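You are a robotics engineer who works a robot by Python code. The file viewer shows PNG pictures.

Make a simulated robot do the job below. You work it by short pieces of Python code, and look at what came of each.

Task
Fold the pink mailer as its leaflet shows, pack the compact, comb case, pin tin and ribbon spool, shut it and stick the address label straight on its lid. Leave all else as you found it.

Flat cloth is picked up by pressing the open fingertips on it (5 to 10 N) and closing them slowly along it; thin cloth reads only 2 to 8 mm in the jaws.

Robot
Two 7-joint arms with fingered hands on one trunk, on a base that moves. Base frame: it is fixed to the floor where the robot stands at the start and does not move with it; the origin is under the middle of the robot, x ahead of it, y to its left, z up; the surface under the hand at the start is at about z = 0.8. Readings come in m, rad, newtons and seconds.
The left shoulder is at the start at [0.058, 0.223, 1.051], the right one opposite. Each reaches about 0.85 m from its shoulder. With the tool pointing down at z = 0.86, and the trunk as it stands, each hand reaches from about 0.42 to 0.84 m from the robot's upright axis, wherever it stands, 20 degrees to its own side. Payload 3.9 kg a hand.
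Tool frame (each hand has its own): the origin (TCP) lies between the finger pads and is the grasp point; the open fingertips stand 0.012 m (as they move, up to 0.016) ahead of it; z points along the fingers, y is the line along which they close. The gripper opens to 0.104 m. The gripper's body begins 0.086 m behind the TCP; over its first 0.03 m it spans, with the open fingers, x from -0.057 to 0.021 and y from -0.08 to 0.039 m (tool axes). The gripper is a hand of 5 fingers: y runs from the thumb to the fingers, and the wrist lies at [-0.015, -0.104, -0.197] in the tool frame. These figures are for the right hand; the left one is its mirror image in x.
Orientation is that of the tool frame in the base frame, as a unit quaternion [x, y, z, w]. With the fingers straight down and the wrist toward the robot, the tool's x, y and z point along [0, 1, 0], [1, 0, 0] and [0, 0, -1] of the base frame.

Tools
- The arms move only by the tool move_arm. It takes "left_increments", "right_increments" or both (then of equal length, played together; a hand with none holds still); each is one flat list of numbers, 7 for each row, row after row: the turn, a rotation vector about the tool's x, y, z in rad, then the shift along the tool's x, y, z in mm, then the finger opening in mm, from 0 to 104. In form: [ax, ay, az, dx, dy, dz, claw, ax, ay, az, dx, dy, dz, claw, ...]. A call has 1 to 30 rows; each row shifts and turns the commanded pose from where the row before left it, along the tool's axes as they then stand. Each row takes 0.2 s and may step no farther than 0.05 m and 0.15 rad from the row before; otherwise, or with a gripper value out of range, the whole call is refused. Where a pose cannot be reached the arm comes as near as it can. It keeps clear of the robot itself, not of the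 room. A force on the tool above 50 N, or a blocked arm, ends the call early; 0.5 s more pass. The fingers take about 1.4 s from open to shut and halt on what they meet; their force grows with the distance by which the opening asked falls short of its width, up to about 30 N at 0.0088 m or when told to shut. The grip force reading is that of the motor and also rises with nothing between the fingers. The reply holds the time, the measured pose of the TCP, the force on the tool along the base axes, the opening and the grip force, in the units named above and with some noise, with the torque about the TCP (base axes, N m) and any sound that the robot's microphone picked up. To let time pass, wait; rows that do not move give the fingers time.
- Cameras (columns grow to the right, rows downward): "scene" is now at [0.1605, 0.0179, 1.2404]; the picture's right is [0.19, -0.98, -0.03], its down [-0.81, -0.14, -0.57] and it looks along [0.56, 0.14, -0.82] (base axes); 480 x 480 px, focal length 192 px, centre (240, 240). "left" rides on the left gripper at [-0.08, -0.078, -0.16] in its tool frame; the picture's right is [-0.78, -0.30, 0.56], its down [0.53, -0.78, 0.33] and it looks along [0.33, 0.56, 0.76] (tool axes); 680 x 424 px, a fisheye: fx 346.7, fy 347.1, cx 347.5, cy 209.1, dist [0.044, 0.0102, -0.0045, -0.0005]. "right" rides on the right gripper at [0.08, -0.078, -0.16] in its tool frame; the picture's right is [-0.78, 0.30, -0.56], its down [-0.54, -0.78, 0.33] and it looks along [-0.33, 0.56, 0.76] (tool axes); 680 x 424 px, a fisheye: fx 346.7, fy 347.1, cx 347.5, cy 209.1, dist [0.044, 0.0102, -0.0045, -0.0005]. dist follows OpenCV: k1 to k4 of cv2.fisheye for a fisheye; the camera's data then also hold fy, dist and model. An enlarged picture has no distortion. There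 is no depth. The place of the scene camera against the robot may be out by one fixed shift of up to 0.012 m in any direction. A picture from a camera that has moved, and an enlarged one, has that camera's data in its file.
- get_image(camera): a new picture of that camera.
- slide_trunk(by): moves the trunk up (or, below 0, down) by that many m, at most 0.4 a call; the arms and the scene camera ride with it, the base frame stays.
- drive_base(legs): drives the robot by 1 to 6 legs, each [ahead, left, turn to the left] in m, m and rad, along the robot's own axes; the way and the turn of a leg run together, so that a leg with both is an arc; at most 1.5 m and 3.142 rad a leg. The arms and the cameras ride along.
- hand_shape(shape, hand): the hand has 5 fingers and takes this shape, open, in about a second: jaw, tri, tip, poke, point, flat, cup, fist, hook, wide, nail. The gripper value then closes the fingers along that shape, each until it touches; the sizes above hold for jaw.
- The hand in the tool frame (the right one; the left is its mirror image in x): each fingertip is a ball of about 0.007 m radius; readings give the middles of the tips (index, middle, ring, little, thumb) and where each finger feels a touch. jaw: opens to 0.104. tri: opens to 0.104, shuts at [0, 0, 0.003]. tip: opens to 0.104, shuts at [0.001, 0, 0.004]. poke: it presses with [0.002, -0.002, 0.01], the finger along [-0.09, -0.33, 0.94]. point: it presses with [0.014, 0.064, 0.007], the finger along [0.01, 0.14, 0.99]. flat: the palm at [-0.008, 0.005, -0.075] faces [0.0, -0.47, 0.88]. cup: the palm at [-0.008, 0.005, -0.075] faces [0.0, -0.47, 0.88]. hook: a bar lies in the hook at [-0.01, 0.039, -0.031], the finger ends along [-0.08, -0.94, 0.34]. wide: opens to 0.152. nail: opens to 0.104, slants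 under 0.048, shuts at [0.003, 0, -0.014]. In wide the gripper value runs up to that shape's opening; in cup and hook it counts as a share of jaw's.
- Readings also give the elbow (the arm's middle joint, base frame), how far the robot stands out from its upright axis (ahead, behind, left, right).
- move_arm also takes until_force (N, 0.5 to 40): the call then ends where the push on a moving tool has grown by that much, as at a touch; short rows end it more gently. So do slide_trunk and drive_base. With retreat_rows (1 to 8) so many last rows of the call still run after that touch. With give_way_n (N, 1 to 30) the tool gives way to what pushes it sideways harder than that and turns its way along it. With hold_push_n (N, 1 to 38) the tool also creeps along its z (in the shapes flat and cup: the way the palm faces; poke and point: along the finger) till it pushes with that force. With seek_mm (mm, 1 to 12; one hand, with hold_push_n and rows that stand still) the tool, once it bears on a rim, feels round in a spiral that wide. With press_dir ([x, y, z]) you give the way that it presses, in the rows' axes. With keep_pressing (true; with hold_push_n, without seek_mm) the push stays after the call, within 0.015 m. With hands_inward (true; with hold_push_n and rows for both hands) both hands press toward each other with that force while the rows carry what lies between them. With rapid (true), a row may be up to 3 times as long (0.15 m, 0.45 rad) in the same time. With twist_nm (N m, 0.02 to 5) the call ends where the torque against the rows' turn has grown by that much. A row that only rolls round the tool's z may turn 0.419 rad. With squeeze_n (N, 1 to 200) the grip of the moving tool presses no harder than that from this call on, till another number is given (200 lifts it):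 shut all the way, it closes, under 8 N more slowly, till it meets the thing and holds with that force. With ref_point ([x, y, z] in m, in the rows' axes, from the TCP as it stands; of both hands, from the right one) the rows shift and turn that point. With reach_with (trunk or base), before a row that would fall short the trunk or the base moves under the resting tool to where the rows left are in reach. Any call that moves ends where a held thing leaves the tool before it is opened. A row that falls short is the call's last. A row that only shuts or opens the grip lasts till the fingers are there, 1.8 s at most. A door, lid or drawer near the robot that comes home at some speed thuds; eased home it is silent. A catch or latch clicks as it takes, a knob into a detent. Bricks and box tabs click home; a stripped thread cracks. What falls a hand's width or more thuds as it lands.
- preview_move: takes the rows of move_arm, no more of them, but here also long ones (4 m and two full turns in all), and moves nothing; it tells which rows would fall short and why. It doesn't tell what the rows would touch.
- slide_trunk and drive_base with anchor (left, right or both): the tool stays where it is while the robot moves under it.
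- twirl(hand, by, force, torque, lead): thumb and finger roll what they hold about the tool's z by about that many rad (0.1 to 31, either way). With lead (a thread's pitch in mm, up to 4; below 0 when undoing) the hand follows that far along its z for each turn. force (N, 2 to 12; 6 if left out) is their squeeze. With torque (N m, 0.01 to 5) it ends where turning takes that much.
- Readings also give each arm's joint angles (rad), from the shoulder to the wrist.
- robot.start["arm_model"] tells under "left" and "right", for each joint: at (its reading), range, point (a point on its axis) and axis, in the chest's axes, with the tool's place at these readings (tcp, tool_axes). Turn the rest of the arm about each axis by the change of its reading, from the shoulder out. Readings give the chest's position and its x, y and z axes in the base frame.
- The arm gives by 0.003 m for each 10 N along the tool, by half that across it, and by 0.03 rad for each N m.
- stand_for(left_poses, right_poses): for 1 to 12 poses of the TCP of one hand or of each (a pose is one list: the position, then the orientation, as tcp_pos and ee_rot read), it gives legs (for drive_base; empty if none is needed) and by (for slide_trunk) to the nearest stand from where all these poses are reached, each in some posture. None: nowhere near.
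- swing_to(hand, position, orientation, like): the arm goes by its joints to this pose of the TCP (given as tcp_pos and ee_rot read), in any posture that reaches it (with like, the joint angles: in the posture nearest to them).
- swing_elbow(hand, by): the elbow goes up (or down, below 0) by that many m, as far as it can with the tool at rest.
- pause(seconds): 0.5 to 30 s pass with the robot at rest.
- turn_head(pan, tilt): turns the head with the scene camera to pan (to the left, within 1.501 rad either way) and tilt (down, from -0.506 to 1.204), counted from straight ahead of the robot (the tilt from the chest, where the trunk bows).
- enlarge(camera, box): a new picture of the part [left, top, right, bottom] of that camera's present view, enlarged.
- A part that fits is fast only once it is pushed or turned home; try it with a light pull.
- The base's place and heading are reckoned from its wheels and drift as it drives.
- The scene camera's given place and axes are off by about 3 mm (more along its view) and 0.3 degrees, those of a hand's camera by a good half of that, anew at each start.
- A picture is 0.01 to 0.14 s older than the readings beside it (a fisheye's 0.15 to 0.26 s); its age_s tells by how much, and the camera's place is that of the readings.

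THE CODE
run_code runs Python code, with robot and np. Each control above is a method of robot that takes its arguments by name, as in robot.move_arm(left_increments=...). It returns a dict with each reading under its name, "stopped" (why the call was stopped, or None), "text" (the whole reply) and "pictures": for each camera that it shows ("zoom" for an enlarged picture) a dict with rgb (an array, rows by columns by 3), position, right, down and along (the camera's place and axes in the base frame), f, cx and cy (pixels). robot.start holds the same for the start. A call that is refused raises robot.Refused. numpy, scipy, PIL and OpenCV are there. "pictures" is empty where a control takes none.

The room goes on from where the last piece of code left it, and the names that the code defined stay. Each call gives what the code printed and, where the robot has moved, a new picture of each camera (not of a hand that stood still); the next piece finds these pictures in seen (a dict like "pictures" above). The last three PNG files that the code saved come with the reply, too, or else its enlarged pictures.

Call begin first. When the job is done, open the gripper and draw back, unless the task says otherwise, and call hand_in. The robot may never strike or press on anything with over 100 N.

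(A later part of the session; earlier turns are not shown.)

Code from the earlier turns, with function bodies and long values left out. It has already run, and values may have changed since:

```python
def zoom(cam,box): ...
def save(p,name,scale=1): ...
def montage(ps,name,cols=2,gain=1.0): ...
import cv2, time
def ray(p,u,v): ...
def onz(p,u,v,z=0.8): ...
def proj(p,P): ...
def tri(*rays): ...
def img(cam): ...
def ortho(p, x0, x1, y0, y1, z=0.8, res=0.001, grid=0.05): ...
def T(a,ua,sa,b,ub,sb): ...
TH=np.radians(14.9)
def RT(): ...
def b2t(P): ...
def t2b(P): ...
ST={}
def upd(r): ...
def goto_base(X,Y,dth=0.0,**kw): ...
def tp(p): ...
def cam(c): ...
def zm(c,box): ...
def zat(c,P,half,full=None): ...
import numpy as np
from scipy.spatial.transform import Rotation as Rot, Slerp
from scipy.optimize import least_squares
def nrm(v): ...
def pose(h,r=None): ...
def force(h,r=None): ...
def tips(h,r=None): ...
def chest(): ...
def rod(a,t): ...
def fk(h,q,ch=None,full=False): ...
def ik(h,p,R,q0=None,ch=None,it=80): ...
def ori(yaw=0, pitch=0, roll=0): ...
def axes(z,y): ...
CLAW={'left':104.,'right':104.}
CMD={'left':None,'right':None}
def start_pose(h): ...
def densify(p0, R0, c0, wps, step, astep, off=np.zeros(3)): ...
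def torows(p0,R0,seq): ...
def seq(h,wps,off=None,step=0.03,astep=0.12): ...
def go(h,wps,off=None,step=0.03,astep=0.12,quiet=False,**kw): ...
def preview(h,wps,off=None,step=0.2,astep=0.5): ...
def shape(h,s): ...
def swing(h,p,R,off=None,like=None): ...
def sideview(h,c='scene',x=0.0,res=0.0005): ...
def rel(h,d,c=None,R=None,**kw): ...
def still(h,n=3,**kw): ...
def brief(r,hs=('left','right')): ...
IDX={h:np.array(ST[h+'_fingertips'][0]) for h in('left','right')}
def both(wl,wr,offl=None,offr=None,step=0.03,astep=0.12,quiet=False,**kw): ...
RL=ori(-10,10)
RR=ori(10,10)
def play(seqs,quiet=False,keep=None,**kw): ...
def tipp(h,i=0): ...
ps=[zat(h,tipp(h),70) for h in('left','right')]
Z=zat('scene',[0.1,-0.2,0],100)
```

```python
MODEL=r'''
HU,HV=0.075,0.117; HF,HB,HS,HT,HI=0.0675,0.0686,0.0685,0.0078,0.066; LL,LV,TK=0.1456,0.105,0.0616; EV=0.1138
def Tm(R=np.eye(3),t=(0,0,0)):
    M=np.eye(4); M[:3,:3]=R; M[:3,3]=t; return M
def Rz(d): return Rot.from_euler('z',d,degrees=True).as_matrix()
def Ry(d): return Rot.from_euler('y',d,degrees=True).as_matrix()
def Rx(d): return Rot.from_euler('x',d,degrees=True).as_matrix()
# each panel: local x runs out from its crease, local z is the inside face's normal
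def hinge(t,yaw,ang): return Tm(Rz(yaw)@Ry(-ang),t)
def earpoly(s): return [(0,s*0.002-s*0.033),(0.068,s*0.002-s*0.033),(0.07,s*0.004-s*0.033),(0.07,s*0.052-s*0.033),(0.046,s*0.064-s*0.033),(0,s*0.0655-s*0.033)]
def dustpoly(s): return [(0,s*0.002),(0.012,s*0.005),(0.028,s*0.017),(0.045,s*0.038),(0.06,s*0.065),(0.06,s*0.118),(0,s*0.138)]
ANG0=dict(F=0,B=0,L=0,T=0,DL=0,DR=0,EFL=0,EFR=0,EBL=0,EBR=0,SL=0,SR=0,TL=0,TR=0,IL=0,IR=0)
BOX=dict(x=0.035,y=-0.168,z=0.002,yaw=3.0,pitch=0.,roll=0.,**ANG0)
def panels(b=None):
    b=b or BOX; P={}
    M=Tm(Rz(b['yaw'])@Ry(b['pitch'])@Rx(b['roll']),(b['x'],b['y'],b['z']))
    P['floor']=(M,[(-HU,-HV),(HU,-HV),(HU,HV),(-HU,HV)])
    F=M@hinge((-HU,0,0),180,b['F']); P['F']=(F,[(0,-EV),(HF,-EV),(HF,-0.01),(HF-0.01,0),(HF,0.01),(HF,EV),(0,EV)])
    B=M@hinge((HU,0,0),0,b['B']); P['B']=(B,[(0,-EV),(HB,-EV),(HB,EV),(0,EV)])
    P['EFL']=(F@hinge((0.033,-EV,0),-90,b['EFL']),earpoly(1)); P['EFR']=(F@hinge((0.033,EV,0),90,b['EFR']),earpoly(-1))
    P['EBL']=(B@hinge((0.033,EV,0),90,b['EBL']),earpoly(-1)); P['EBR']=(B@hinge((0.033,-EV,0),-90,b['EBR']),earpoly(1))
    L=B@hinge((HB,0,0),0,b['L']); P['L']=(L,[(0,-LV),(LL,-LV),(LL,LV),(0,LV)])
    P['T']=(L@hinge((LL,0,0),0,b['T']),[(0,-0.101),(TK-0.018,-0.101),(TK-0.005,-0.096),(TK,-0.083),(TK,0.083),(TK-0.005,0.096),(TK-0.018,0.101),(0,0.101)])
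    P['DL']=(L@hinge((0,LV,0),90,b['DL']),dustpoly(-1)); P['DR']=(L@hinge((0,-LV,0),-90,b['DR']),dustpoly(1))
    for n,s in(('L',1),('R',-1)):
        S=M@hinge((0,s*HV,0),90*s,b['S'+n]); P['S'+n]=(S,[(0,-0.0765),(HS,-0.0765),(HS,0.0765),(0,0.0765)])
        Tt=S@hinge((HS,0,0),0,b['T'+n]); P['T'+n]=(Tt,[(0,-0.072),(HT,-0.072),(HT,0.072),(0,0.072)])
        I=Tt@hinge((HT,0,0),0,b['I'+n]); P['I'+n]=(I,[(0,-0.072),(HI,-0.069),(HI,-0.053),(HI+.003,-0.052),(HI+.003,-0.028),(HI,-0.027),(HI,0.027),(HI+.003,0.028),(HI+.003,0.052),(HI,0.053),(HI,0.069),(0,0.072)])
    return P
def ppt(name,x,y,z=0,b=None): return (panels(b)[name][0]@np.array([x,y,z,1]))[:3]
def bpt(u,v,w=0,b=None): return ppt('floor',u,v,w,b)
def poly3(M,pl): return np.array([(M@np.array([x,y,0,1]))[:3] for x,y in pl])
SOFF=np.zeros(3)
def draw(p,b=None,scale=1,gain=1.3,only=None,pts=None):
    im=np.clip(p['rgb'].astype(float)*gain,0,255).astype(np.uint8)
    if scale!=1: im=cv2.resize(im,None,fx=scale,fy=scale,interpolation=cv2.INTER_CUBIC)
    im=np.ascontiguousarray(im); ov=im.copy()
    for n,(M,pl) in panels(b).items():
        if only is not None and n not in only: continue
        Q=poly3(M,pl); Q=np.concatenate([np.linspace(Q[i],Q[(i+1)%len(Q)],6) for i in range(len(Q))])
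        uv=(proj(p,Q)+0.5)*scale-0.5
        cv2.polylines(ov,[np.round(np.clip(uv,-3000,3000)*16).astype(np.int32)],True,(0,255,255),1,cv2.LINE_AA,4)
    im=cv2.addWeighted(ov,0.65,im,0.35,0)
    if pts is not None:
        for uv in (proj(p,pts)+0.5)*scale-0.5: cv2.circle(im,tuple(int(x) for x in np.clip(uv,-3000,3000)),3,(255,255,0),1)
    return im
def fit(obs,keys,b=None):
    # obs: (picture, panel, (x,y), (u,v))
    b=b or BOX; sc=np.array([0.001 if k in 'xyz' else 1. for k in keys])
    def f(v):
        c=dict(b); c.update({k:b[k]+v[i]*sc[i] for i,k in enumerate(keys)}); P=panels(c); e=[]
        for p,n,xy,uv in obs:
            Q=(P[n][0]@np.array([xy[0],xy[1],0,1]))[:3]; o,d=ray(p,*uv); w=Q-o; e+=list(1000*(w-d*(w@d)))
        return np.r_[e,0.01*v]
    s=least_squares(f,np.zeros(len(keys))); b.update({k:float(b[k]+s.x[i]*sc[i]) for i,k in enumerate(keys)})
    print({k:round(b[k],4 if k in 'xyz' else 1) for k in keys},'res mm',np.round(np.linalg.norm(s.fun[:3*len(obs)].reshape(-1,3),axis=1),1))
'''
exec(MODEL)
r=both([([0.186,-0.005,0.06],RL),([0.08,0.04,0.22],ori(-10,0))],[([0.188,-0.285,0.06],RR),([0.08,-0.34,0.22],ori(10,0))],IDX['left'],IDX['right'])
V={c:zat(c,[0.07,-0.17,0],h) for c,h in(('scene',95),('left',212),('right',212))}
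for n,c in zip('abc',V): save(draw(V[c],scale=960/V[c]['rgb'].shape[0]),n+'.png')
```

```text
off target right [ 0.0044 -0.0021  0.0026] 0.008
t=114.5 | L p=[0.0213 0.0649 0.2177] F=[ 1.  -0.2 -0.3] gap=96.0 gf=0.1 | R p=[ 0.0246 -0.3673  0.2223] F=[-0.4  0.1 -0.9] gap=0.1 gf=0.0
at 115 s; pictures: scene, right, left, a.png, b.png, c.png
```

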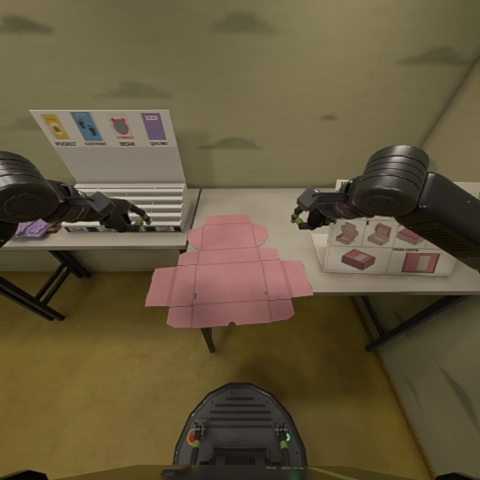

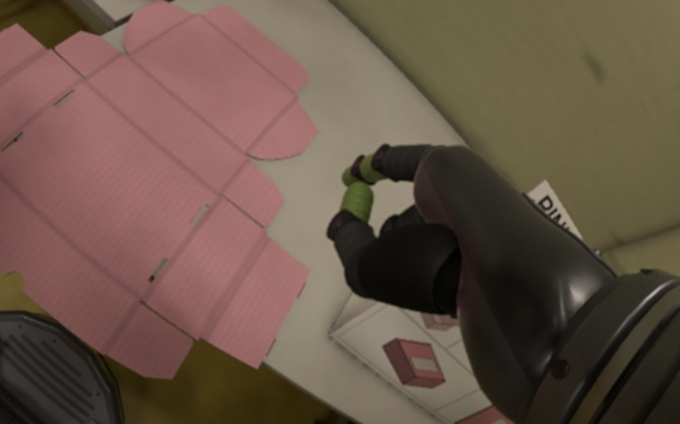

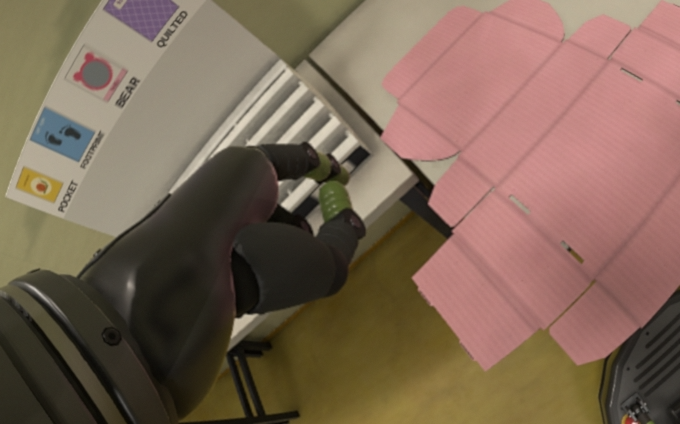

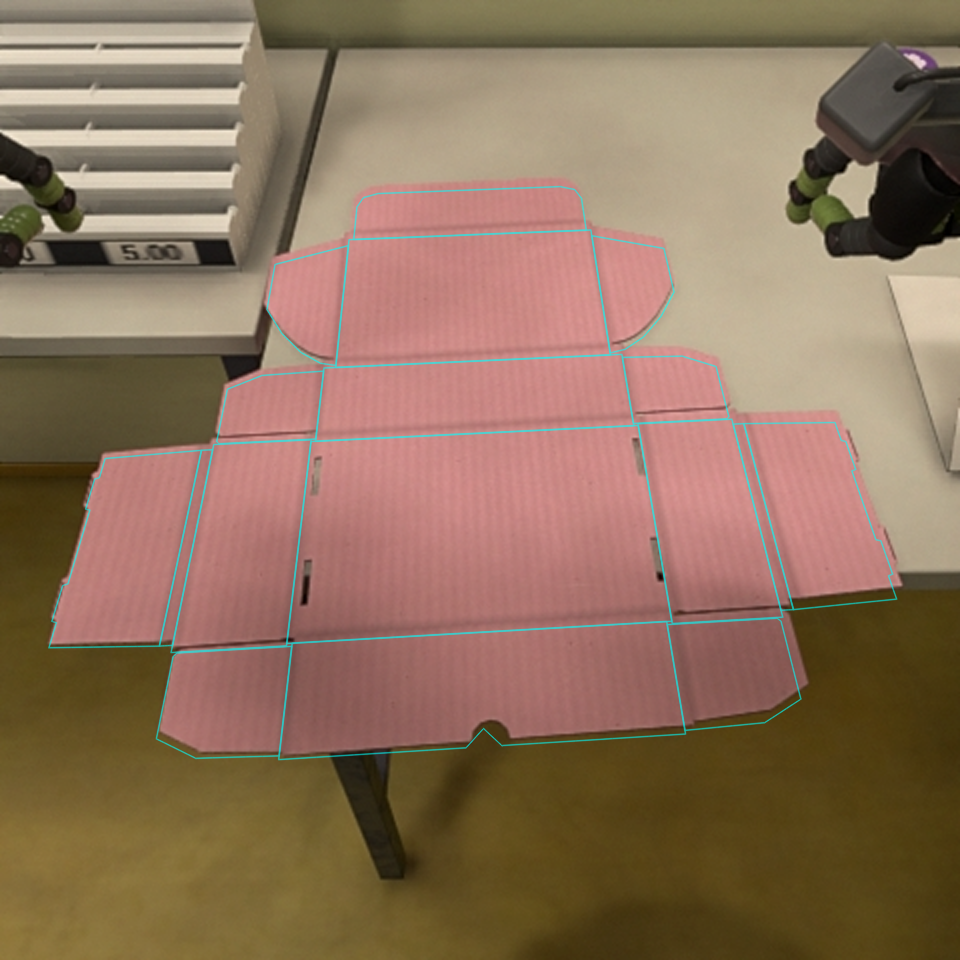

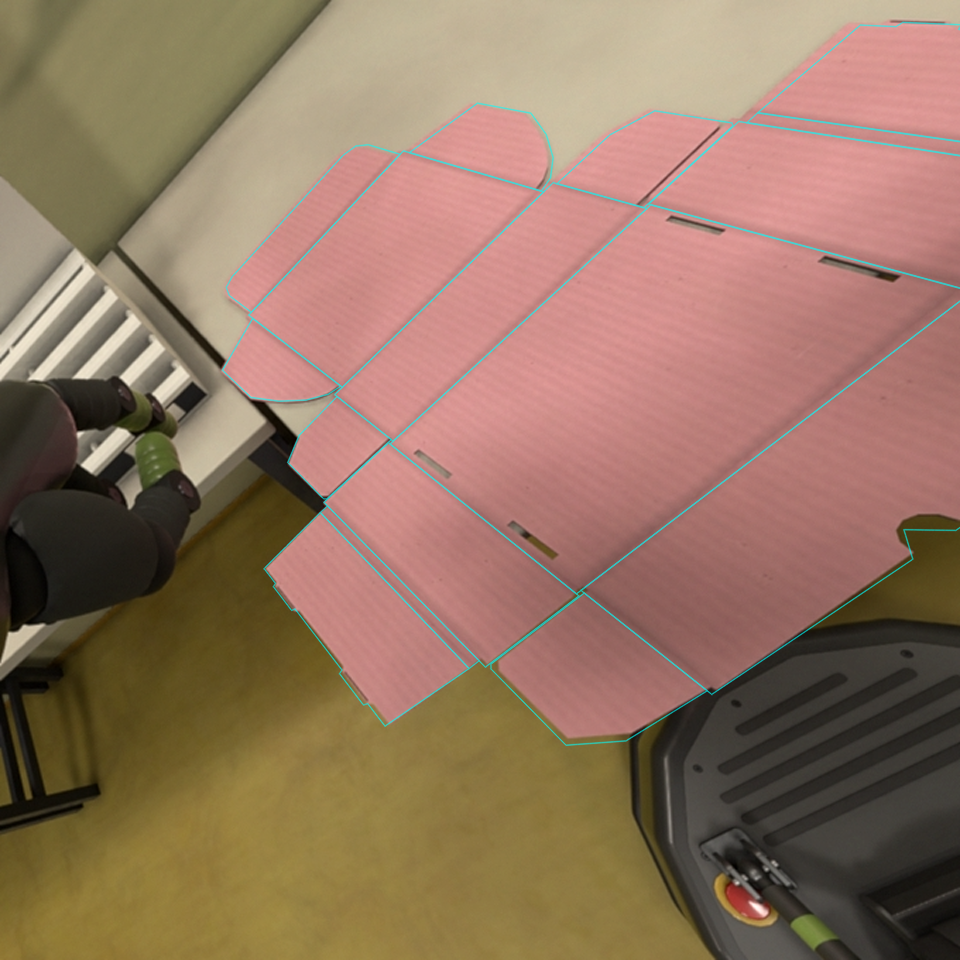

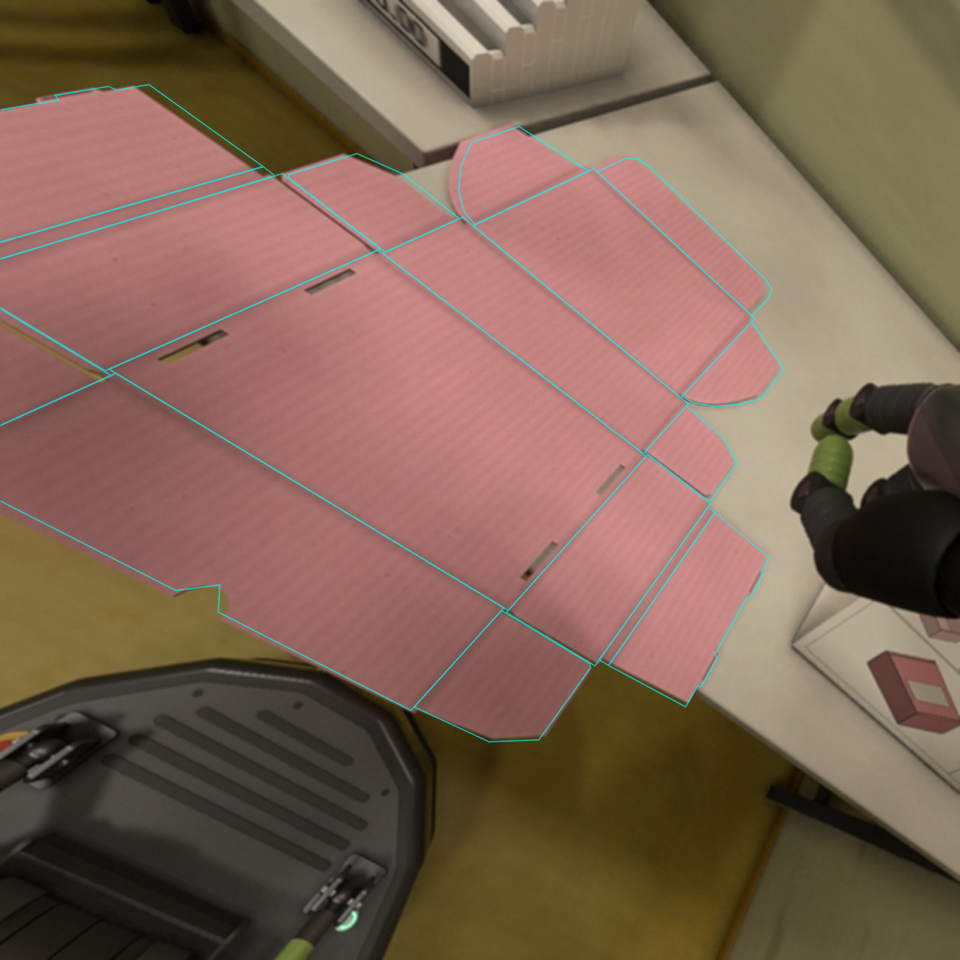

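```python
SL={'BL':(0.0398,0.110),'FL':(-0.0398,0.110),'BR':(0.0398,-0.110),'FR':(-0.0398,-0.110)}
k=960/680
o=[(V['left'],'floor',SL[n],(u/k,v/k)) for n,(u,v) in dict(BL=(433,464),FL=(532,540),BR=(696,225),FR=(859,268)).items()]
o+=[(V['right'],'floor',SL[n],(u/k,v/k)) for n,(u,v) in dict(BL=(330,281),FL=(193,346),BR=(611,479),FR=(540,561)).items()]
fit(o,['x','y','z','yaw'])
so=[(bpt(*SL[n]),(u/2,v/2)) for n,(u,v) in dict(BL=(316,475),FL=(306,582),BR=(638,456),FR=(657,559)).items()]
so+=[(ppt('IL',HI,0.069),(51/2,643/2)),(ppt('IR',HI,-0.069),(901/2,584/2)),(ppt('DR',0.06,0.118),(664/2,238/2)),(ppt('DL',0.06,-0.118),(273/2,258/2))]
def f(v):
    e=[]
    for P,uv in so:
        o_,d=ray(V['scene'],*uv); w=P-o_-v/1000; e+=list(1000*(w-d*(w@d)))
    return np.r_[e,0.05*v]
s=least_squares(f,np.zeros(3)); print(s.x,np.linalg.norm(s.fun[:-3].reshape(-1,3),axis=1))
SOFF=s.x/1000
def cam(c):
    p=tp(img(c))
    if c=='scene': p['position']=p['position']+SOFF
    return p
def zm(c,box):
    p=tp(zoom(c,box))
    if c=='scene': p['position']=p['position']+SOFF
    return p
def look(P=None,cams=('scene','left','right'),half=None,size=800,model=True,gain=1.3,pts=None):
    global V
    P=bpt(0,0,0.03) if P is None else P; V={}; half=half or {}
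    for n,c in zip('abc',cams):
        V[c]=zat(c,P,half.get(c,80 if c=='scene' else 212)); V[c]['k']=size/V[c]['rgb'].shape[0]
        save(draw(V[c],scale=V[c]['k'],only=None if model else [],gain=gain,pts=pts),n+'.png')
def ob(c,panel,xy,uv): k=V[c]['k']; return (V[c],panel,xy,((uv[0]+0.5)/k-0.5,(uv[1]+0.5)/k-0.5))
def rv(c,uv): k=V[c]['k']; return ray(V[c],(uv[0]+0.5)/k-0.5,(uv[1]+0.5)/k-0.5)
```

```text
{'x': 0.0345, 'y': -0.1686, 'z': 0.0037, 'yaw': 4.0} res mm [1.8 3.  0.9 2.3 2.8 1.8 2.  1.3]
[-2.6798  2.6704 -5.1574] [1.2813 1.4541 0.7212 0.8723 1.3033 1.1496 2.2009 1.6744]
at 115 s; pictures: none, as the robot has not moved
```

```python
def bo(yaw=0,pitch=0,roll=0): return Rz(BOX['yaw'])@ori(yaw,pitch,roll)
def press(h,P,R,c,F=10,zs=0.026):
    P=np.array(P,float)
    go(h,[([P[0],P[1],zs+0.06],R,c),([P[0],P[1],zs],R,c)],quiet=True)
    go(h,[([P[0],P[1],zs-0.03],R,c)],step=0.003,until_force=3,quiet=True)
    p,R0=pose(h)
    go(h,[(p-[0,0,F*0.00055],R0,c,3),(None,None,c,3)],keep=True)
shape('left','jaw')
press('left',bpt(0.035,0.02),bo(-80),70,F=8)
def arc(name,key,x,y,angs,dz=-0.0105,b=None):
    out=[]
    for a in angs:
        c=dict(b or BOX); c[key]=a; out.append(ppt(name,x,y,dz,c))
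    return out
P0=arc('F','F',0.05,0.045,[-20])[0]; print(P0)
wp=[([-0.1,-0.33,0.15],bo(5,25)),([-0.16,P0[1],0.03],bo(0,55)),([-0.15,P0[1],-0.03],bo(0,55)),(P0,bo(0,55))]
print(preview('right',wp,IDX['right']))
```

```text
off target left [ 0.0002 -0.0003  0.0054] 0.006
t=120.4 | L p=[ 0.0692 -0.1458  0.0149] F=[-0.5 -0.1  0.9] gap=69.7 gf=0.1 touch:M[ 0.087 -0.186  0.003] STOPPED: stopped in row 7 (left hand): the force on the tool changed by as much as was asked; the commanded pose now li
  off target left [-0.0003 -0.0004  0.0044] 0.003
t=122.0 | L p=[ 0.0689 -0.1462  0.0149] F=[-0.8  0.1  8.8] gap=73.5 gf=4.3 touch:M[ 0.088 -0.185  0.003],T[ 0.053 -0.1    0.002]
[-0.0805 -0.2218 -0.0233]
right hand would fall short: row 2, 3, 4, 5, 6, 7, 8, 9, 10, 11, 12 (row 2: joint 4 at its end (1 is at the shoulder); short by 0.015 m and 0.035 rad; another posture of the arm reaches the last pose; with reach_with the robot looks for a place from which the rows are in reach)
right fingertips at the last pose, as now bent (base frame): [[0.121, 0.246, 0.777], [0.046, 0.195, 0.754], [0.046, 0.179, 0.753], [0.046, 0.167, 0.756], [0.083, 0.236, 0.766]]
at 122 s; pictures: scene, left
```

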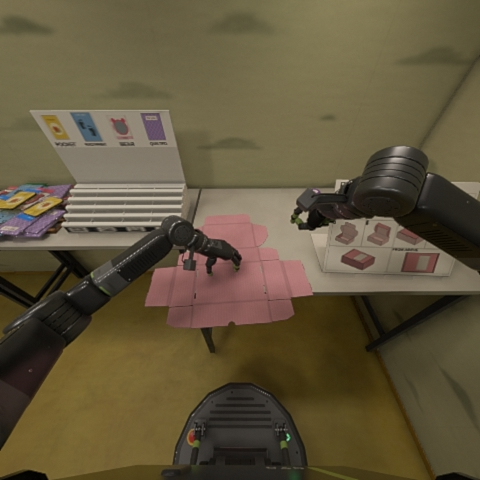

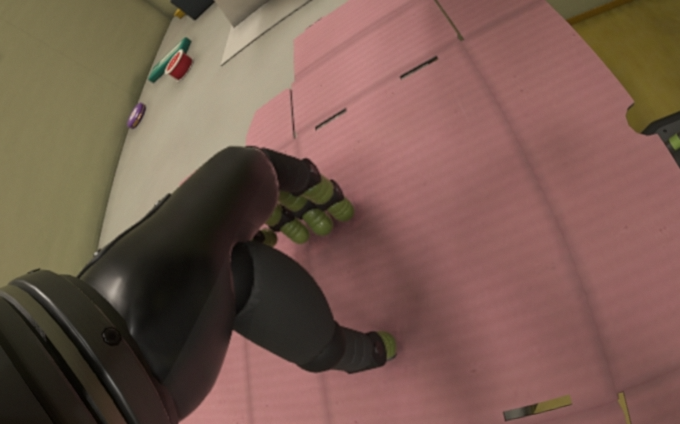

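```python
CHECK=r'''
SHAPE={'left':'jaw','right':'point'}
def shape(h,s):
    r=upd(robot.hand_shape(shape=s,hand=h)); CLAW[h]=104. if s!='wide' else 152.; SHAPE[h]=s; CMD[h]=None; return r
def caps(h,sh,c):
    C=[]
    def chain(n,pts,rs):
        for i in range(len(pts)-1): C.append((n,np.array(pts[i],float),np.array(pts[i+1],float),rs[i]))
    mx=[0.008,-0.011,-0.029,-0.046]; mz=[-0.081,-0.084,-0.083,-0.085]
    if sh in('jaw','tri','tip'):
        f=lambda a,b,d: np.array([np.interp(c,[0,40,104],[a[i],b[i],d[i]]) for i in range(2)])
        pip=f((0.022,-0.034),(0.042,-0.032),(0.048,-0.0335)); dip=f((0.012,-0.0085),(0.037,-0.007),(0.056,-0.0095)); tip=f((0.006,0.004),(0.027,0.004),(0.059,0.003))
        for i,(n,x,dz) in enumerate(zip('IMRL',[0.006,-0.011,-0.028,-0.043],[0,0,-0.004,-0.017])):
            e=0.008 if i in(1,2) else 0
            chain(n,[(mx[i],0.03,mz[i]),((mx[i]+x)/2,pip[0]+e,pip[1]+dz-e/2),(x,dip[0]+e/3,dip[1]+dz),(x,tip[0],tip[1]+dz)],[0.0095,0.0085,0.0075])
        mc=f((-0.026,-0.0525),(-0.0435,-0.0575),(-0.044,-0.0575)); ip=f((-0.014,-0.019),(-0.038,-0.019),(-0.055,-0.019)); tt=f((-0.007,0.002),(-0.027,0.0035),(-0.06,0.002))
        chain('T',[(0.005,-0.0275,-0.1),(0.003,*mc),(0,*ip),(0,*tt)],[0.015,0.0105,0.0085])
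    elif sh=='point':
        chain('I',[(0.008,0.03,-0.081),(0.012,0.056,-0.035),(0.0135,0.063,-0.012),(0.0144,0.0633,0.0)],[0.0095,0.0085,0.007])
        for i,(n,t) in enumerate(zip('MRL',[(-0.011,-0.008,-0.052),(-0.026,-0.01,-0.06),(-0.038,-0.012,-0.061)])):
            chain(n,[(mx[i+1],0.03,mz[i+1]),(mx[i+1],0.022,-0.04-0.004*i),(t[0],-0.002,t[2]+0.015),t],[0.0095,0.0085,0.0075])
        chain('T',[(0.005,-0.0275,-0.1),(0.012,-0.018,-0.052),(0.016,0.011,-0.022),(0.018,0.034,-0.027)],[0.015,0.0105,0.0085])
    elif sh=='flat':
        for i,(n,t) in enumerate(zip('IMRL',[(0.0108,0.095,-0.0238),(-0.0109,0.1028,-0.0157),(-0.0327,0.0917,-0.0179),(-0.0552,0.0662,-0.0273)])): chain(n,[(mx[i],0.03,mz[i]),t],[0.009])
        chain('T',[(0.012,-0.0275,-0.1),(0.025,0.012,-0.075),(0.0403,0.0557,-0.047)],[0.014,0.0095])
    for x in(0.004,-0.018,-0.04): chain('P',[(x,0.022,-0.086),(x*0.6-0.006,-0.045,-0.122)],[0.017])
    chain('W',[(-0.015,-0.06,-0.138),(-0.015,-0.104,-0.197)],[0.037])
    chain('C',[(0.02,-0.075,-0.16),(0.075,-0.08,-0.165)],[0.008]); chain('C',[(0.083,-0.083,-0.167),(0.087,-0.09,-0.177)],[0.024])
    s=np.array([-1,1,1]) if h=='left' else np.ones(3)
    return [(n,a*s,b*s,r) for n,a,b,r in C]
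def spheres(h,p,R,c,sh=None,pts=None):
    N=[];Q=[];Rr=[]
    C=[(n,p+R@a,p+R@b,r) for n,a,b,r in caps(h,sh or SHAPE[h],c)]
    if pts is not None: C+=[('fore',pts[5],pts[3],0.047),('upper',pts[3],pts[1],0.055)]
    for n,a,b,r in C:
        k=max(2,int(np.linalg.norm(b-a)/(r*0.6))+1)
        for t in np.linspace(0,1,k): N.append(n);Q.append(a+(b-a)*t);Rr.append(r)
    return np.array(N),np.array(Q),np.array(Rr)
def dpoly(M,pl,Q):
    L=(Q-M[:3,3])@M[:3,:3]; A=np.array(pl,float); B=np.roll(A,-1,0); E=B-A
    W=L[:,None,:2]-A[None]; t=np.clip((W*E).sum(2)/(E*E).sum(1),0,1); d2=np.linalg.norm(W-t[...,None]*E,axis=2).min(1)
    c=((A[None,:,1]>L[:,None,1])!=(B[None,:,1]>L[:,None,1]))&(L[:,None,0]<E[None,:,0]*(L[:,None,1]-A[None,:,1])/(E[None,:,1]+1e-12)+A[None,:,0])
    d2[c.sum(1)%2==1]=0
    return np.hypot(d2,L[:,2])
def dbox(lo,hi,Q): return np.linalg.norm(np.maximum(np.maximum(np.array(lo)-Q,Q-np.array(hi)),0),axis=1)
_la=np.degrees(np.arctan2(0.268,0.223-0.07))
def envd(Q):
    return {'table':dbox((-0.006,-1.04,-0.025),(0.63,0.0,0),Q),'table2':dbox((0.195,0.01,-0.025),(0.63,1.5,0),Q),
     'display':np.minimum(np.minimum(dbox((0.268,0.037,0),(0.5,0.45,0.06),Q),dbox((0.34,0.037,0),(0.5,0.45,0.14),Q)),dbox((0.44,0.037,0),(0.55,0.45,0.34),Q)),
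     'leaflet':dpoly(hinge((0.07,-0.715,0),0,_la),[(0,-0.225),(0.31,-0.225),(0.31,0.225),(0,0.225)],Q),
     'wall':0.63-Q[:,0],'rwall':Q[:,1]+1.04,'disp':dbox((0.31,-0.925,0),(0.43,-0.795,0.073),Q)}
def clear(h,p,R,c,b=None,sh=None,pts=None,lim=0.012,other=None):
    N,Q,Rr=spheres(h,p,R,c,sh,pts); out={}
    D={n:dpoly(M,pl,Q)-0.0015 for n,(M,pl) in panels(b).items()} if b is not False else {}
    D.update(envd(Q))
    if other is not None: D['OTHER']=(np.linalg.norm(Q[:,None]-other[1][None],axis=2)-other[2][None]).min(1)-0.01
    for n,d in D.items():
        d=d-Rr; l=lim if n not in('leaflet','display','wall','rwall') else 0.03
        for part in set(N[d<l]): out[n+':'+part]=float(d[N==part].min())
    return out
def cur_spheres(h):
    p,R=pose(h); return spheres(h,p,R,min(CLAW[h],1000*ST[h+'_finger_gap']) if SHAPE[h]=='jaw' else 0,None,fk(h,ST[h+'_joint angles'],None,True)[2])
def check(h,wps,off=None,bs=None,sh=None,lim=0.008,ch=None,start=None,other=True,each=False):
    # bs: box state for each waypoint
    oth=cur_spheres('left' if h=='right' else 'right') if other is True else (other or None)
    p0,R0=start_pose(h) if start is None else start[:2]; c0=CLAW[h]; q=np.array(ST[h+'_joint angles']) if start is None else start[2]
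    off=np.zeros(3) if off is None else np.array(off)
    for i,w in enumerate(wps):
        s=densify(p0,R0,c0,[w[:3]],0.02,0.2,off); worst={}; E=0; Mg=9
        for p,R,c in (s if bs is None or i==0 or bs[i]==bs[i-1] else s[-1:]):
            q,e,m,pts=ik(h,p,R,q,ch,it=25); E=max(E,e); Mg=min(Mg,m)
            for k,v in clear(h,p,R,c,None if bs is None else bs[i],sh,pts,lim,oth).items(): worst[k]=min(worst.get(k,9),v)
        p0,R0,c0=s[-1]
        print(i,'REACH %.3f'%E if E>0.003 else 'ok','m%.2f'%Mg,' '.join('%s=%.0f'%(k,1000*v) for k,v in sorted(worst.items(),key=lambda x:x[1])))
    return p0,R0,q
def bx(**k): c=dict(BOX); c.update(k); return c
'''
exec(CHECK)
r=rel('left',[0,0,0.08],keep=False)
r=goto_base(-0.53,-0.17); print(ST['robot x, y, heading'],chest()[0],np.degrees(TH))
print(brief(r))
look()
```

```text
t=122.9 | L p=[ 0.0693 -0.1446  0.0362] F=[ 0.2 -0.3  0.1] gap=68.8 gf=0.0 STOPPED: stopped in row 3 (left hand): the held thing left the tool; the commanded pose is now the measured one
[-0.3258, 0.178, 0.265] [-0.5449 -0.1744  0.3587] 14.900000000000002
t=125.1 | L p=[-0.0457 -0.1135  0.0367] F=[ 0.3 -0.5  1. ] gap=68.9 gf=0.0 | R p=[-0.0884 -0.3369  0.2187] F=[ 0.4  0.5 -1. ] gap=0.1 gf=0.0
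at 125 s; pictures: scene, right, left, a.png, b.png, c.png
```

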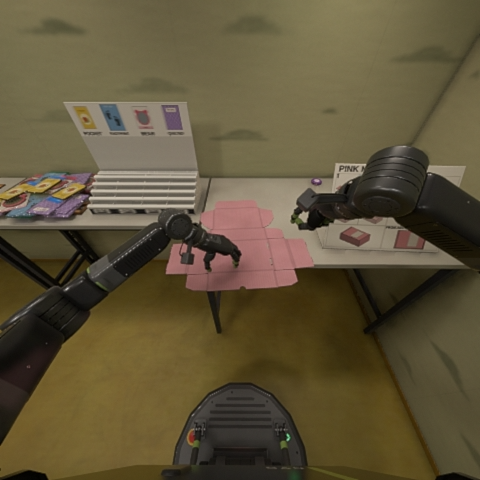

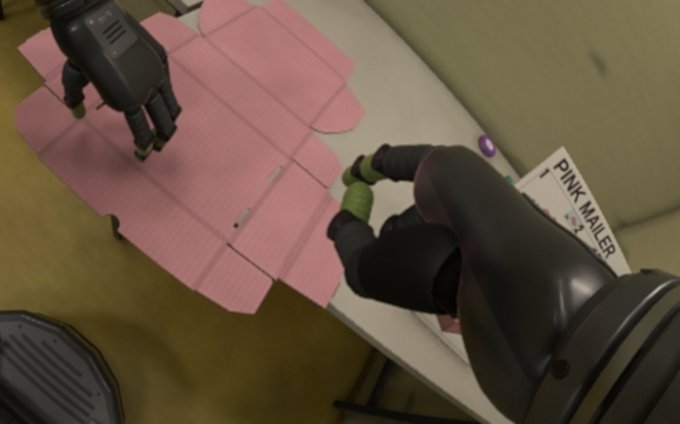

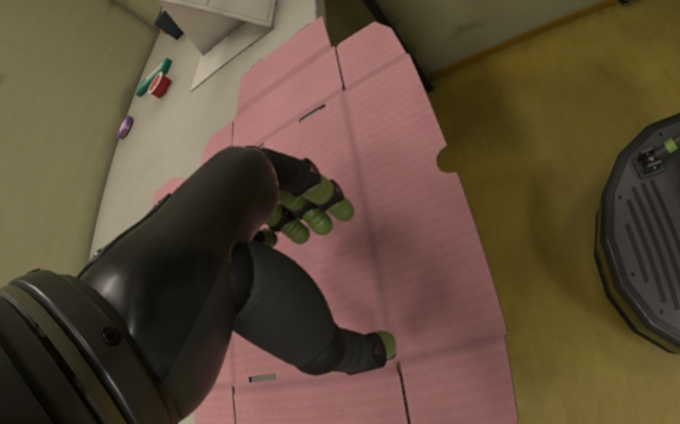

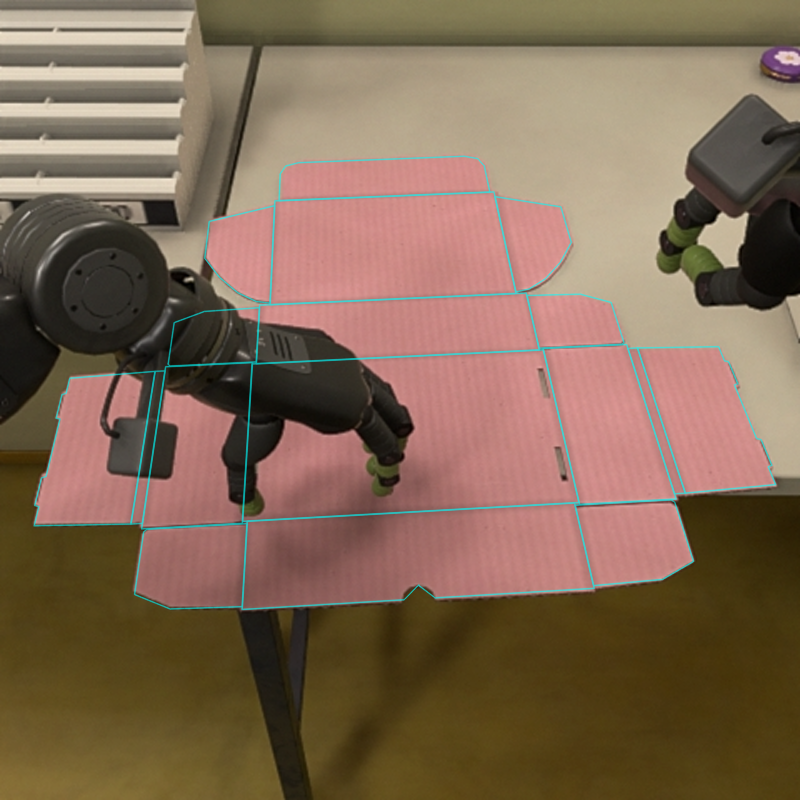

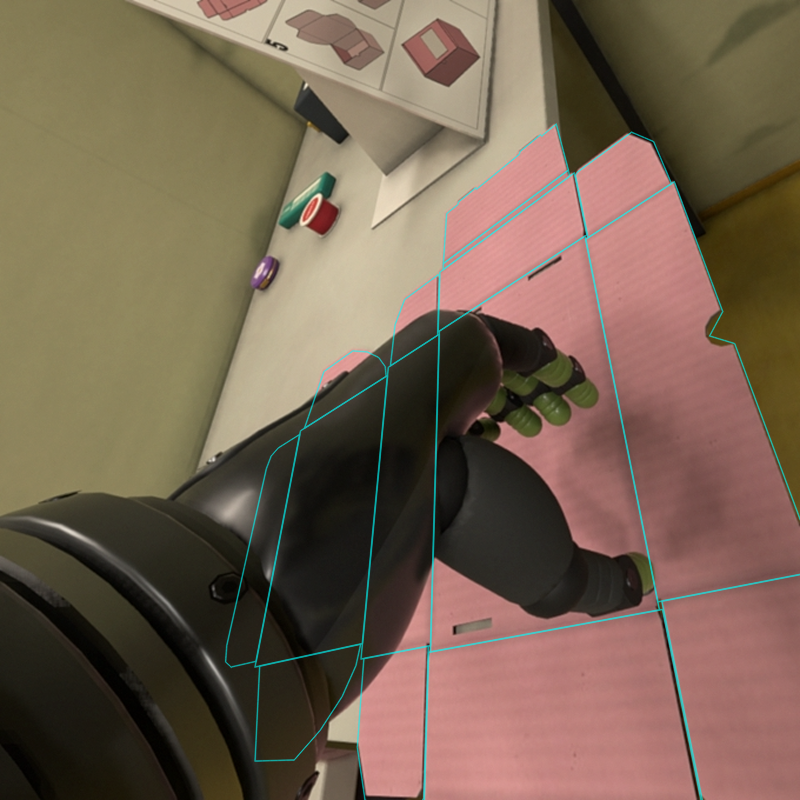

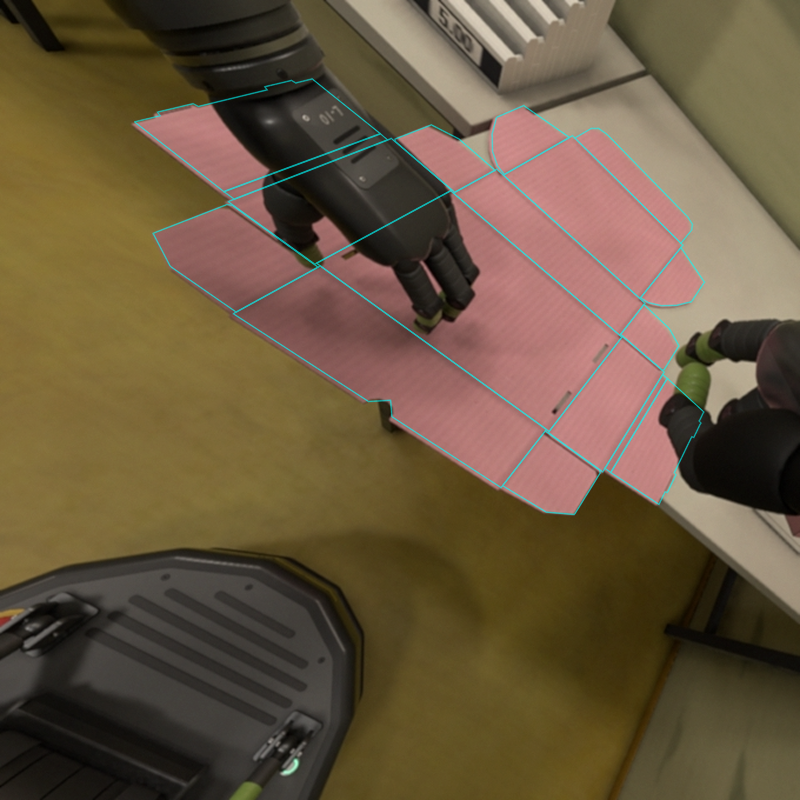

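```python
class Halt(Exception): pass
HOLD={'left':False,'right':False}
def play(seqs,quiet=False,keep=None,**kw):
    n=max(len(s) for s in seqs.values())
    for h in seqs: seqs[h]=list(seqs[h])+[seqs[h][-1]]*(n-len(seqs[h]))
    i=0; tries=0
    while i<n:
        a={}
        for h,s in seqs.items():
            p0,R0=start_pose(h); a[h+'_increments']=torows(p0,R0,s[i:i+30])
        r=upd(robot.move_arm(**a,**kw)); stp=r['stopped']; oor='out of reach' in r['text']
        for h,s in seqs.items():
            e=s[i:i+30][-1]
            if not stp: CLAW[h]=e[2]
            dp=np.linalg.norm(pose(h)[0]-e[0]); da=np.linalg.norm(Rot.from_matrix(pose(h)[1].T@e[1]).as_rotvec())
            odd=stp or 'hold_push_n' in kw or 'give_way_n' in kw or oor
            loaded=np.linalg.norm(force(h))>2.2
            CMD[h]=(e[0],e[1]) if (not odd and (loaded if keep is None else keep)) else None
            if (dp>0.006 or da>0.03) and not stp and 'hold_push_n' not in kw: print('  off target',h,np.round(pose(h)[0]-e[0],4),round(da,3))
        if stp:
            import re
            row=int(re.search(r'row (\d+)',stp).group(1)) if re.search(r'row (\d+)',stp) else 1
            for h,s in seqs.items(): CLAW[h]=s[min(i+row-1,n-1)][2]
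            if 'held thing left' in stp and not any(HOLD[h] for h in seqs) and tries<3:
                tries+=1; i+=row-1
                for h,s in seqs.items():
                    if np.linalg.norm(pose(h)[0]-s[i][0])>0.045: i=max(i-1,0)
                continue
            if 'as much as was asked' in stp: break
            print(brief(r,list(seqs))); raise Halt(stp)
        if oor: print(brief(r,list(seqs))); raise Halt('out of reach')
        i+=30
    if not quiet: print(brief(r,list(seqs)))
    return r
press('left',bpt(0.035,0.02),bo(-80),70,F=8)
P0=arc('F','F',0.05,0.045,[-20])[0]
wp=[([-0.15,-0.30,0.12],bo(15,25)),([-0.14,P0[1],0.02],bo(15,55)),([-0.135,P0[1],-0.025],bo(15,55)),(P0,bo(15,55))]
st=check('right',wp,IDX['right'])
A=[0,15,30,45,60,75,90,105,120,135]; PIT=np.interp(A,[0,45,90,135],[55,45,20,0])
w2=[(p,bo(15,pi)) for p,pi in zip(arc('F','F',0.05,0.045,A),PIT)]
check('right',w2,IDX['right'],[bx(F=a) for a in A],start=st)
print(preview('right',wp+w2,IDX['right']))
```

```text
t=130.4 | L p=[ 0.0694 -0.148   0.0158] F=[0.3 1.4 8.5] gap=70.9 gf=0.1 touch:M[ 0.087 -0.185  0.005],T[ 0.054 -0.103  0.004]
0 REACH 0.109 m0.00 
1 REACH 0.055 m0.00 
2 ok m0.64 
3 ok m0.78 F:I=4
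0 ok m0.77 F:I=-8
1 ok m0.65 F:I=-5
2 ok m0.56 F:I=-2
3 ok m0.48 F:I=0
4 ok m0.37 F:I=2
5 ok m0.31 F:I=2
6 ok m0.31 F:I=2
7 ok m0.35 F:I=2
8 ok m0.43 F:I=2
9 ok m0.53 F:I=2
right hand would fall short: row 2, 3, 4, 5, 6, 7, 8, 9 (row 2: joint 4 at its end (1 is at the shoulder); short by 0.007 m and 0.017 rad; another posture of the arm reaches the last pose; with reach_with the robot looks for a place from which the rows are in reach)
right fingertips at the last pose, as now bent (base frame): [[0.188, 0.27, 0.848], [0.144, 0.212, 0.906], [0.15, 0.198, 0.91], [0.157, 0.188, 0.915], [0.161, 0.256, 0.874]]
at 130 s; pictures: scene, left
```

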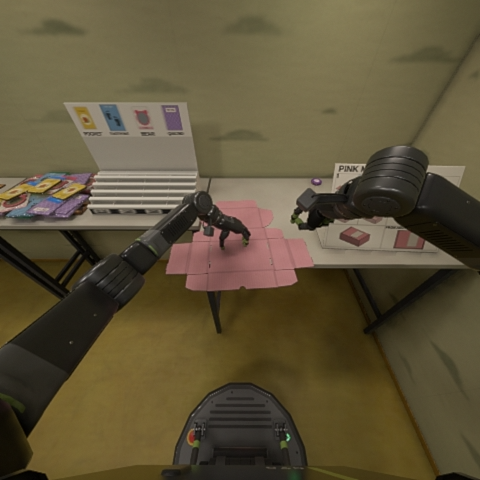

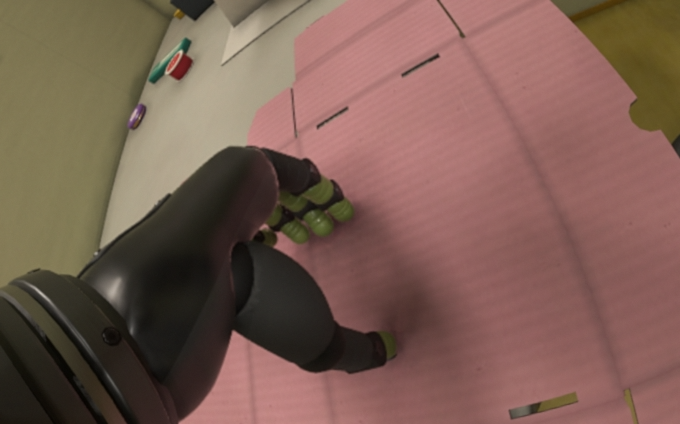

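```python
wp=[([-0.05,-0.30,0.08],bo(15,15)),([-0.08,P0[1]-0.02,0.04],bo(15,50)),([-0.125,P0[1],0.015],bo(15,58)),([-0.125,P0[1],-0.025],bo(15,58)),(P0,bo(15,58))]
st=check('right',wp,IDX['right'])
t=preview('right',wp+w2,IDX['right']); print(t)
if 'every row' in t:
    go('right',wp,IDX['right'],step=0.02)
    still('right',5)
    for w in w2[:4]:
        go('right',[w+(None,4),(None,None,None,4)],IDX['right'],step=0.005)
    BOX['F']=45
    look(cams=('scene','left','right'))
```

```text
0 ok m0.19 
1 ok m0.22 
2 ok m0.56 
3 ok m0.75 
4 ok m0.78 F:I=6
every row is in reach
right fingertips at the last pose, as now bent (base frame): [[0.188, 0.27, 0.848], [0.144, 0.212, 0.906], [0.15, 0.198, 0.91], [0.157, 0.188, 0.915], [0.161, 0.255, 0.874]]
t=135.2 | R p=[-0.1052 -0.2445 -0.0761] F=[ 0.6 -0.4 -0.3] gap=0.1 gf=0.1
t=136.3 | R p=[-0.1057 -0.2445 -0.0759] F=[-0.1 -0.1  0.1] gap=0.1 gf=0.2
t=138.4 | R p=[-0.1174 -0.2472 -0.0602] F=[-0.5 -0.3 -1.1] gap=0.1 gf=0.0 touch:I[-0.105 -0.229  0.008]
t=140.2 | R p=[-0.1203 -0.2479 -0.0436] F=[-0.1  0.3 -2.6] gap=0.1 gf=0.0 touch:I[-0.103 -0.227  0.022]
t=142.3 | R p=[-0.121  -0.2473 -0.0267] F=[-2.  -0.9 -3. ] gap=96.2 gf=0.0 touch:I[-0.099 -0.226  0.038]
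t=144.1 | R p=[-0.1173 -0.2495 -0.0116] F=[-3.5 -1.6 -3.4] gap=96.2 gf=0.1 touch:I[-0.089 -0.226  0.05 ]
at 144 s; pictures: scene, right, left, a.png, b.png, c.png
```

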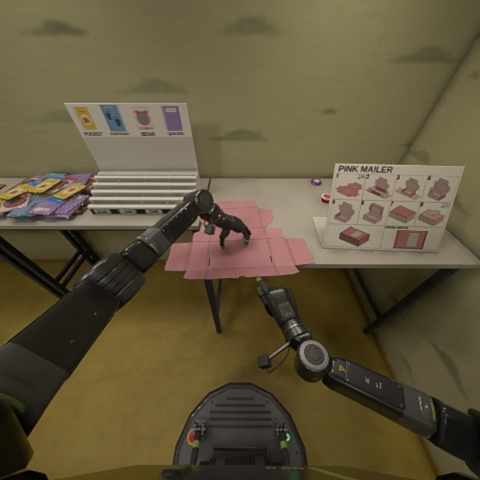

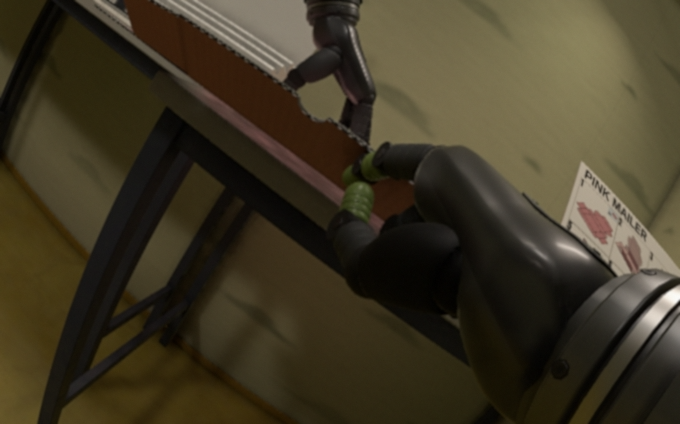

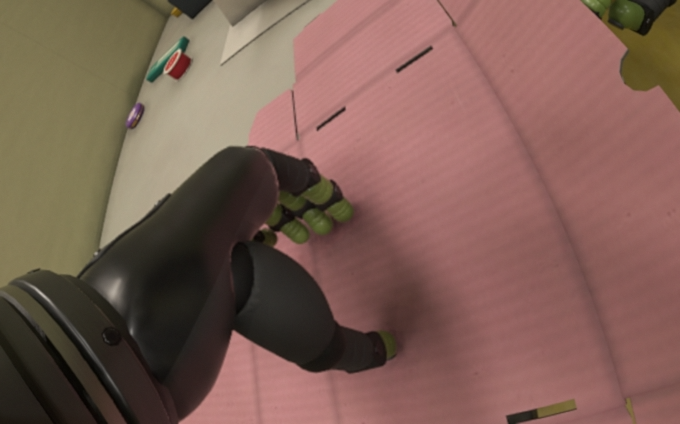

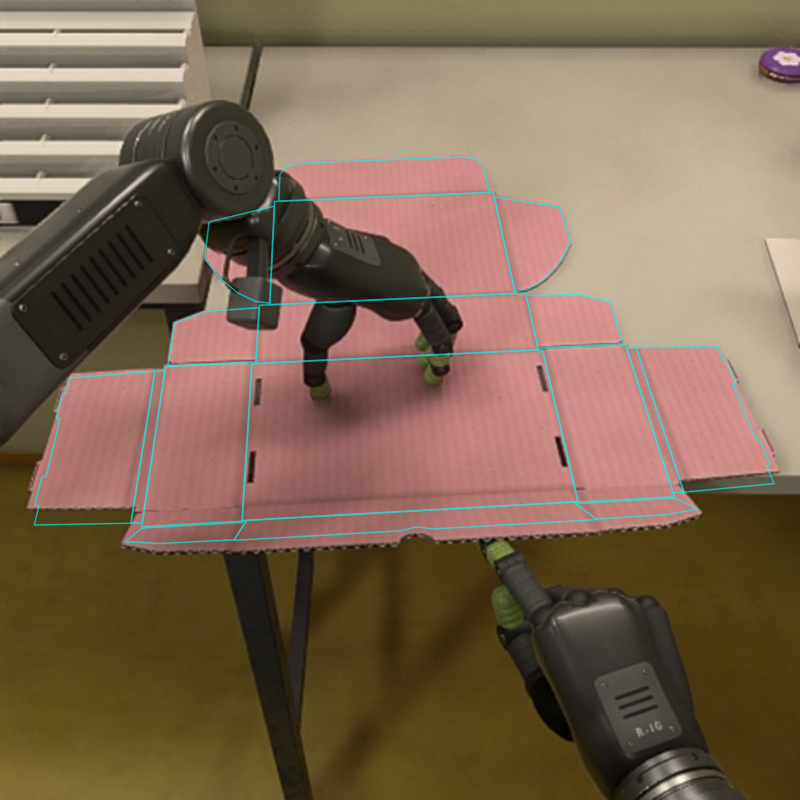

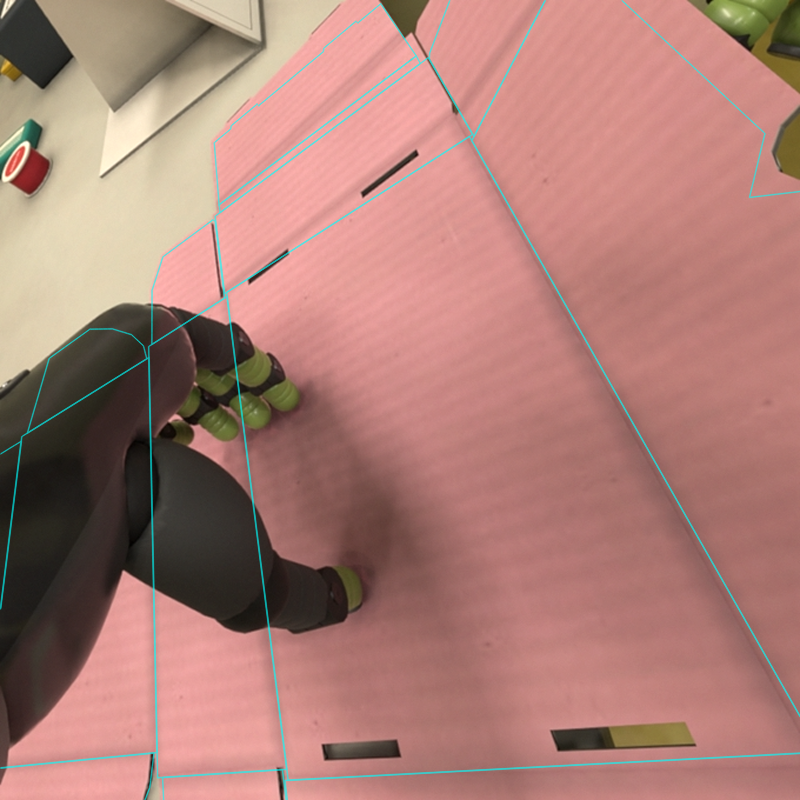

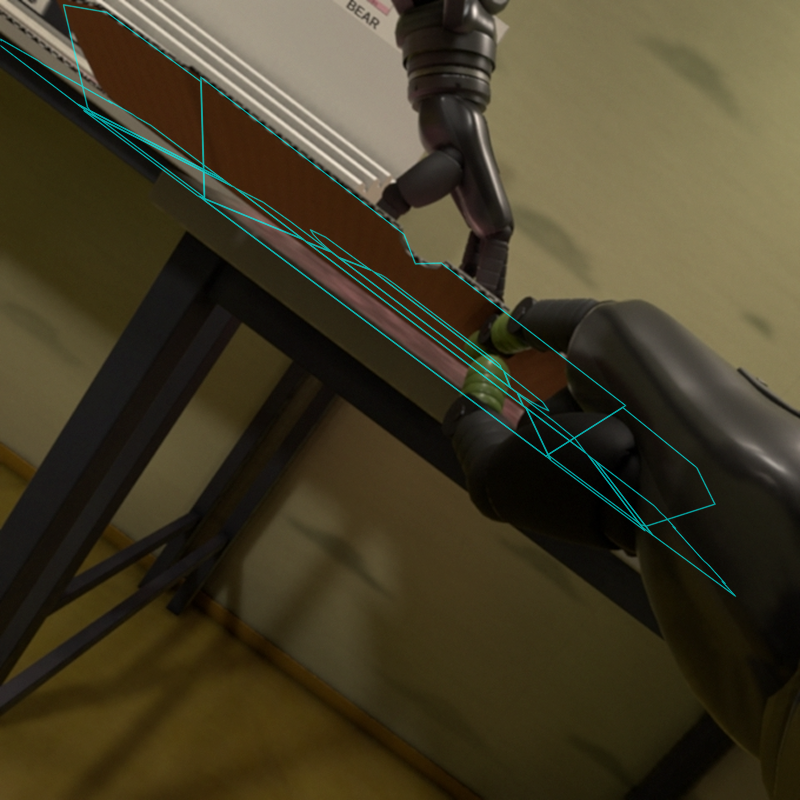

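```python
print(brief(upd(robot.pause(seconds=1))))
go('right',w2[2::-1]+[(P0,bo(15,58))],IDX['right'],step=0.008)
BOX['F']=10
look(cams=('scene','left','right'))
```

```text
t=145.1 | L p=[ 0.0706 -0.1484  0.0188] F=[ 1.9 -0.1 14. ] gap=70.5 gf=0.0 touch:I[ 0.072 -0.195  0.007],T[ 0.055 -0.102  0.008] | R p=[-0.1172 -0.2496 -0.0116] F=[-3.7 -1.2 -3.2] gap=0.1 gf=0.0 touch:I[-0.09  -0.226  0.049]
t=147.4 | R p=[-0.1061 -0.2447 -0.0768] F=[-0.6  0.3 -0.1] gap=0.1 gf=0.0
at 147 s; pictures: scene, right, left, a.png, b.png, c.png
```

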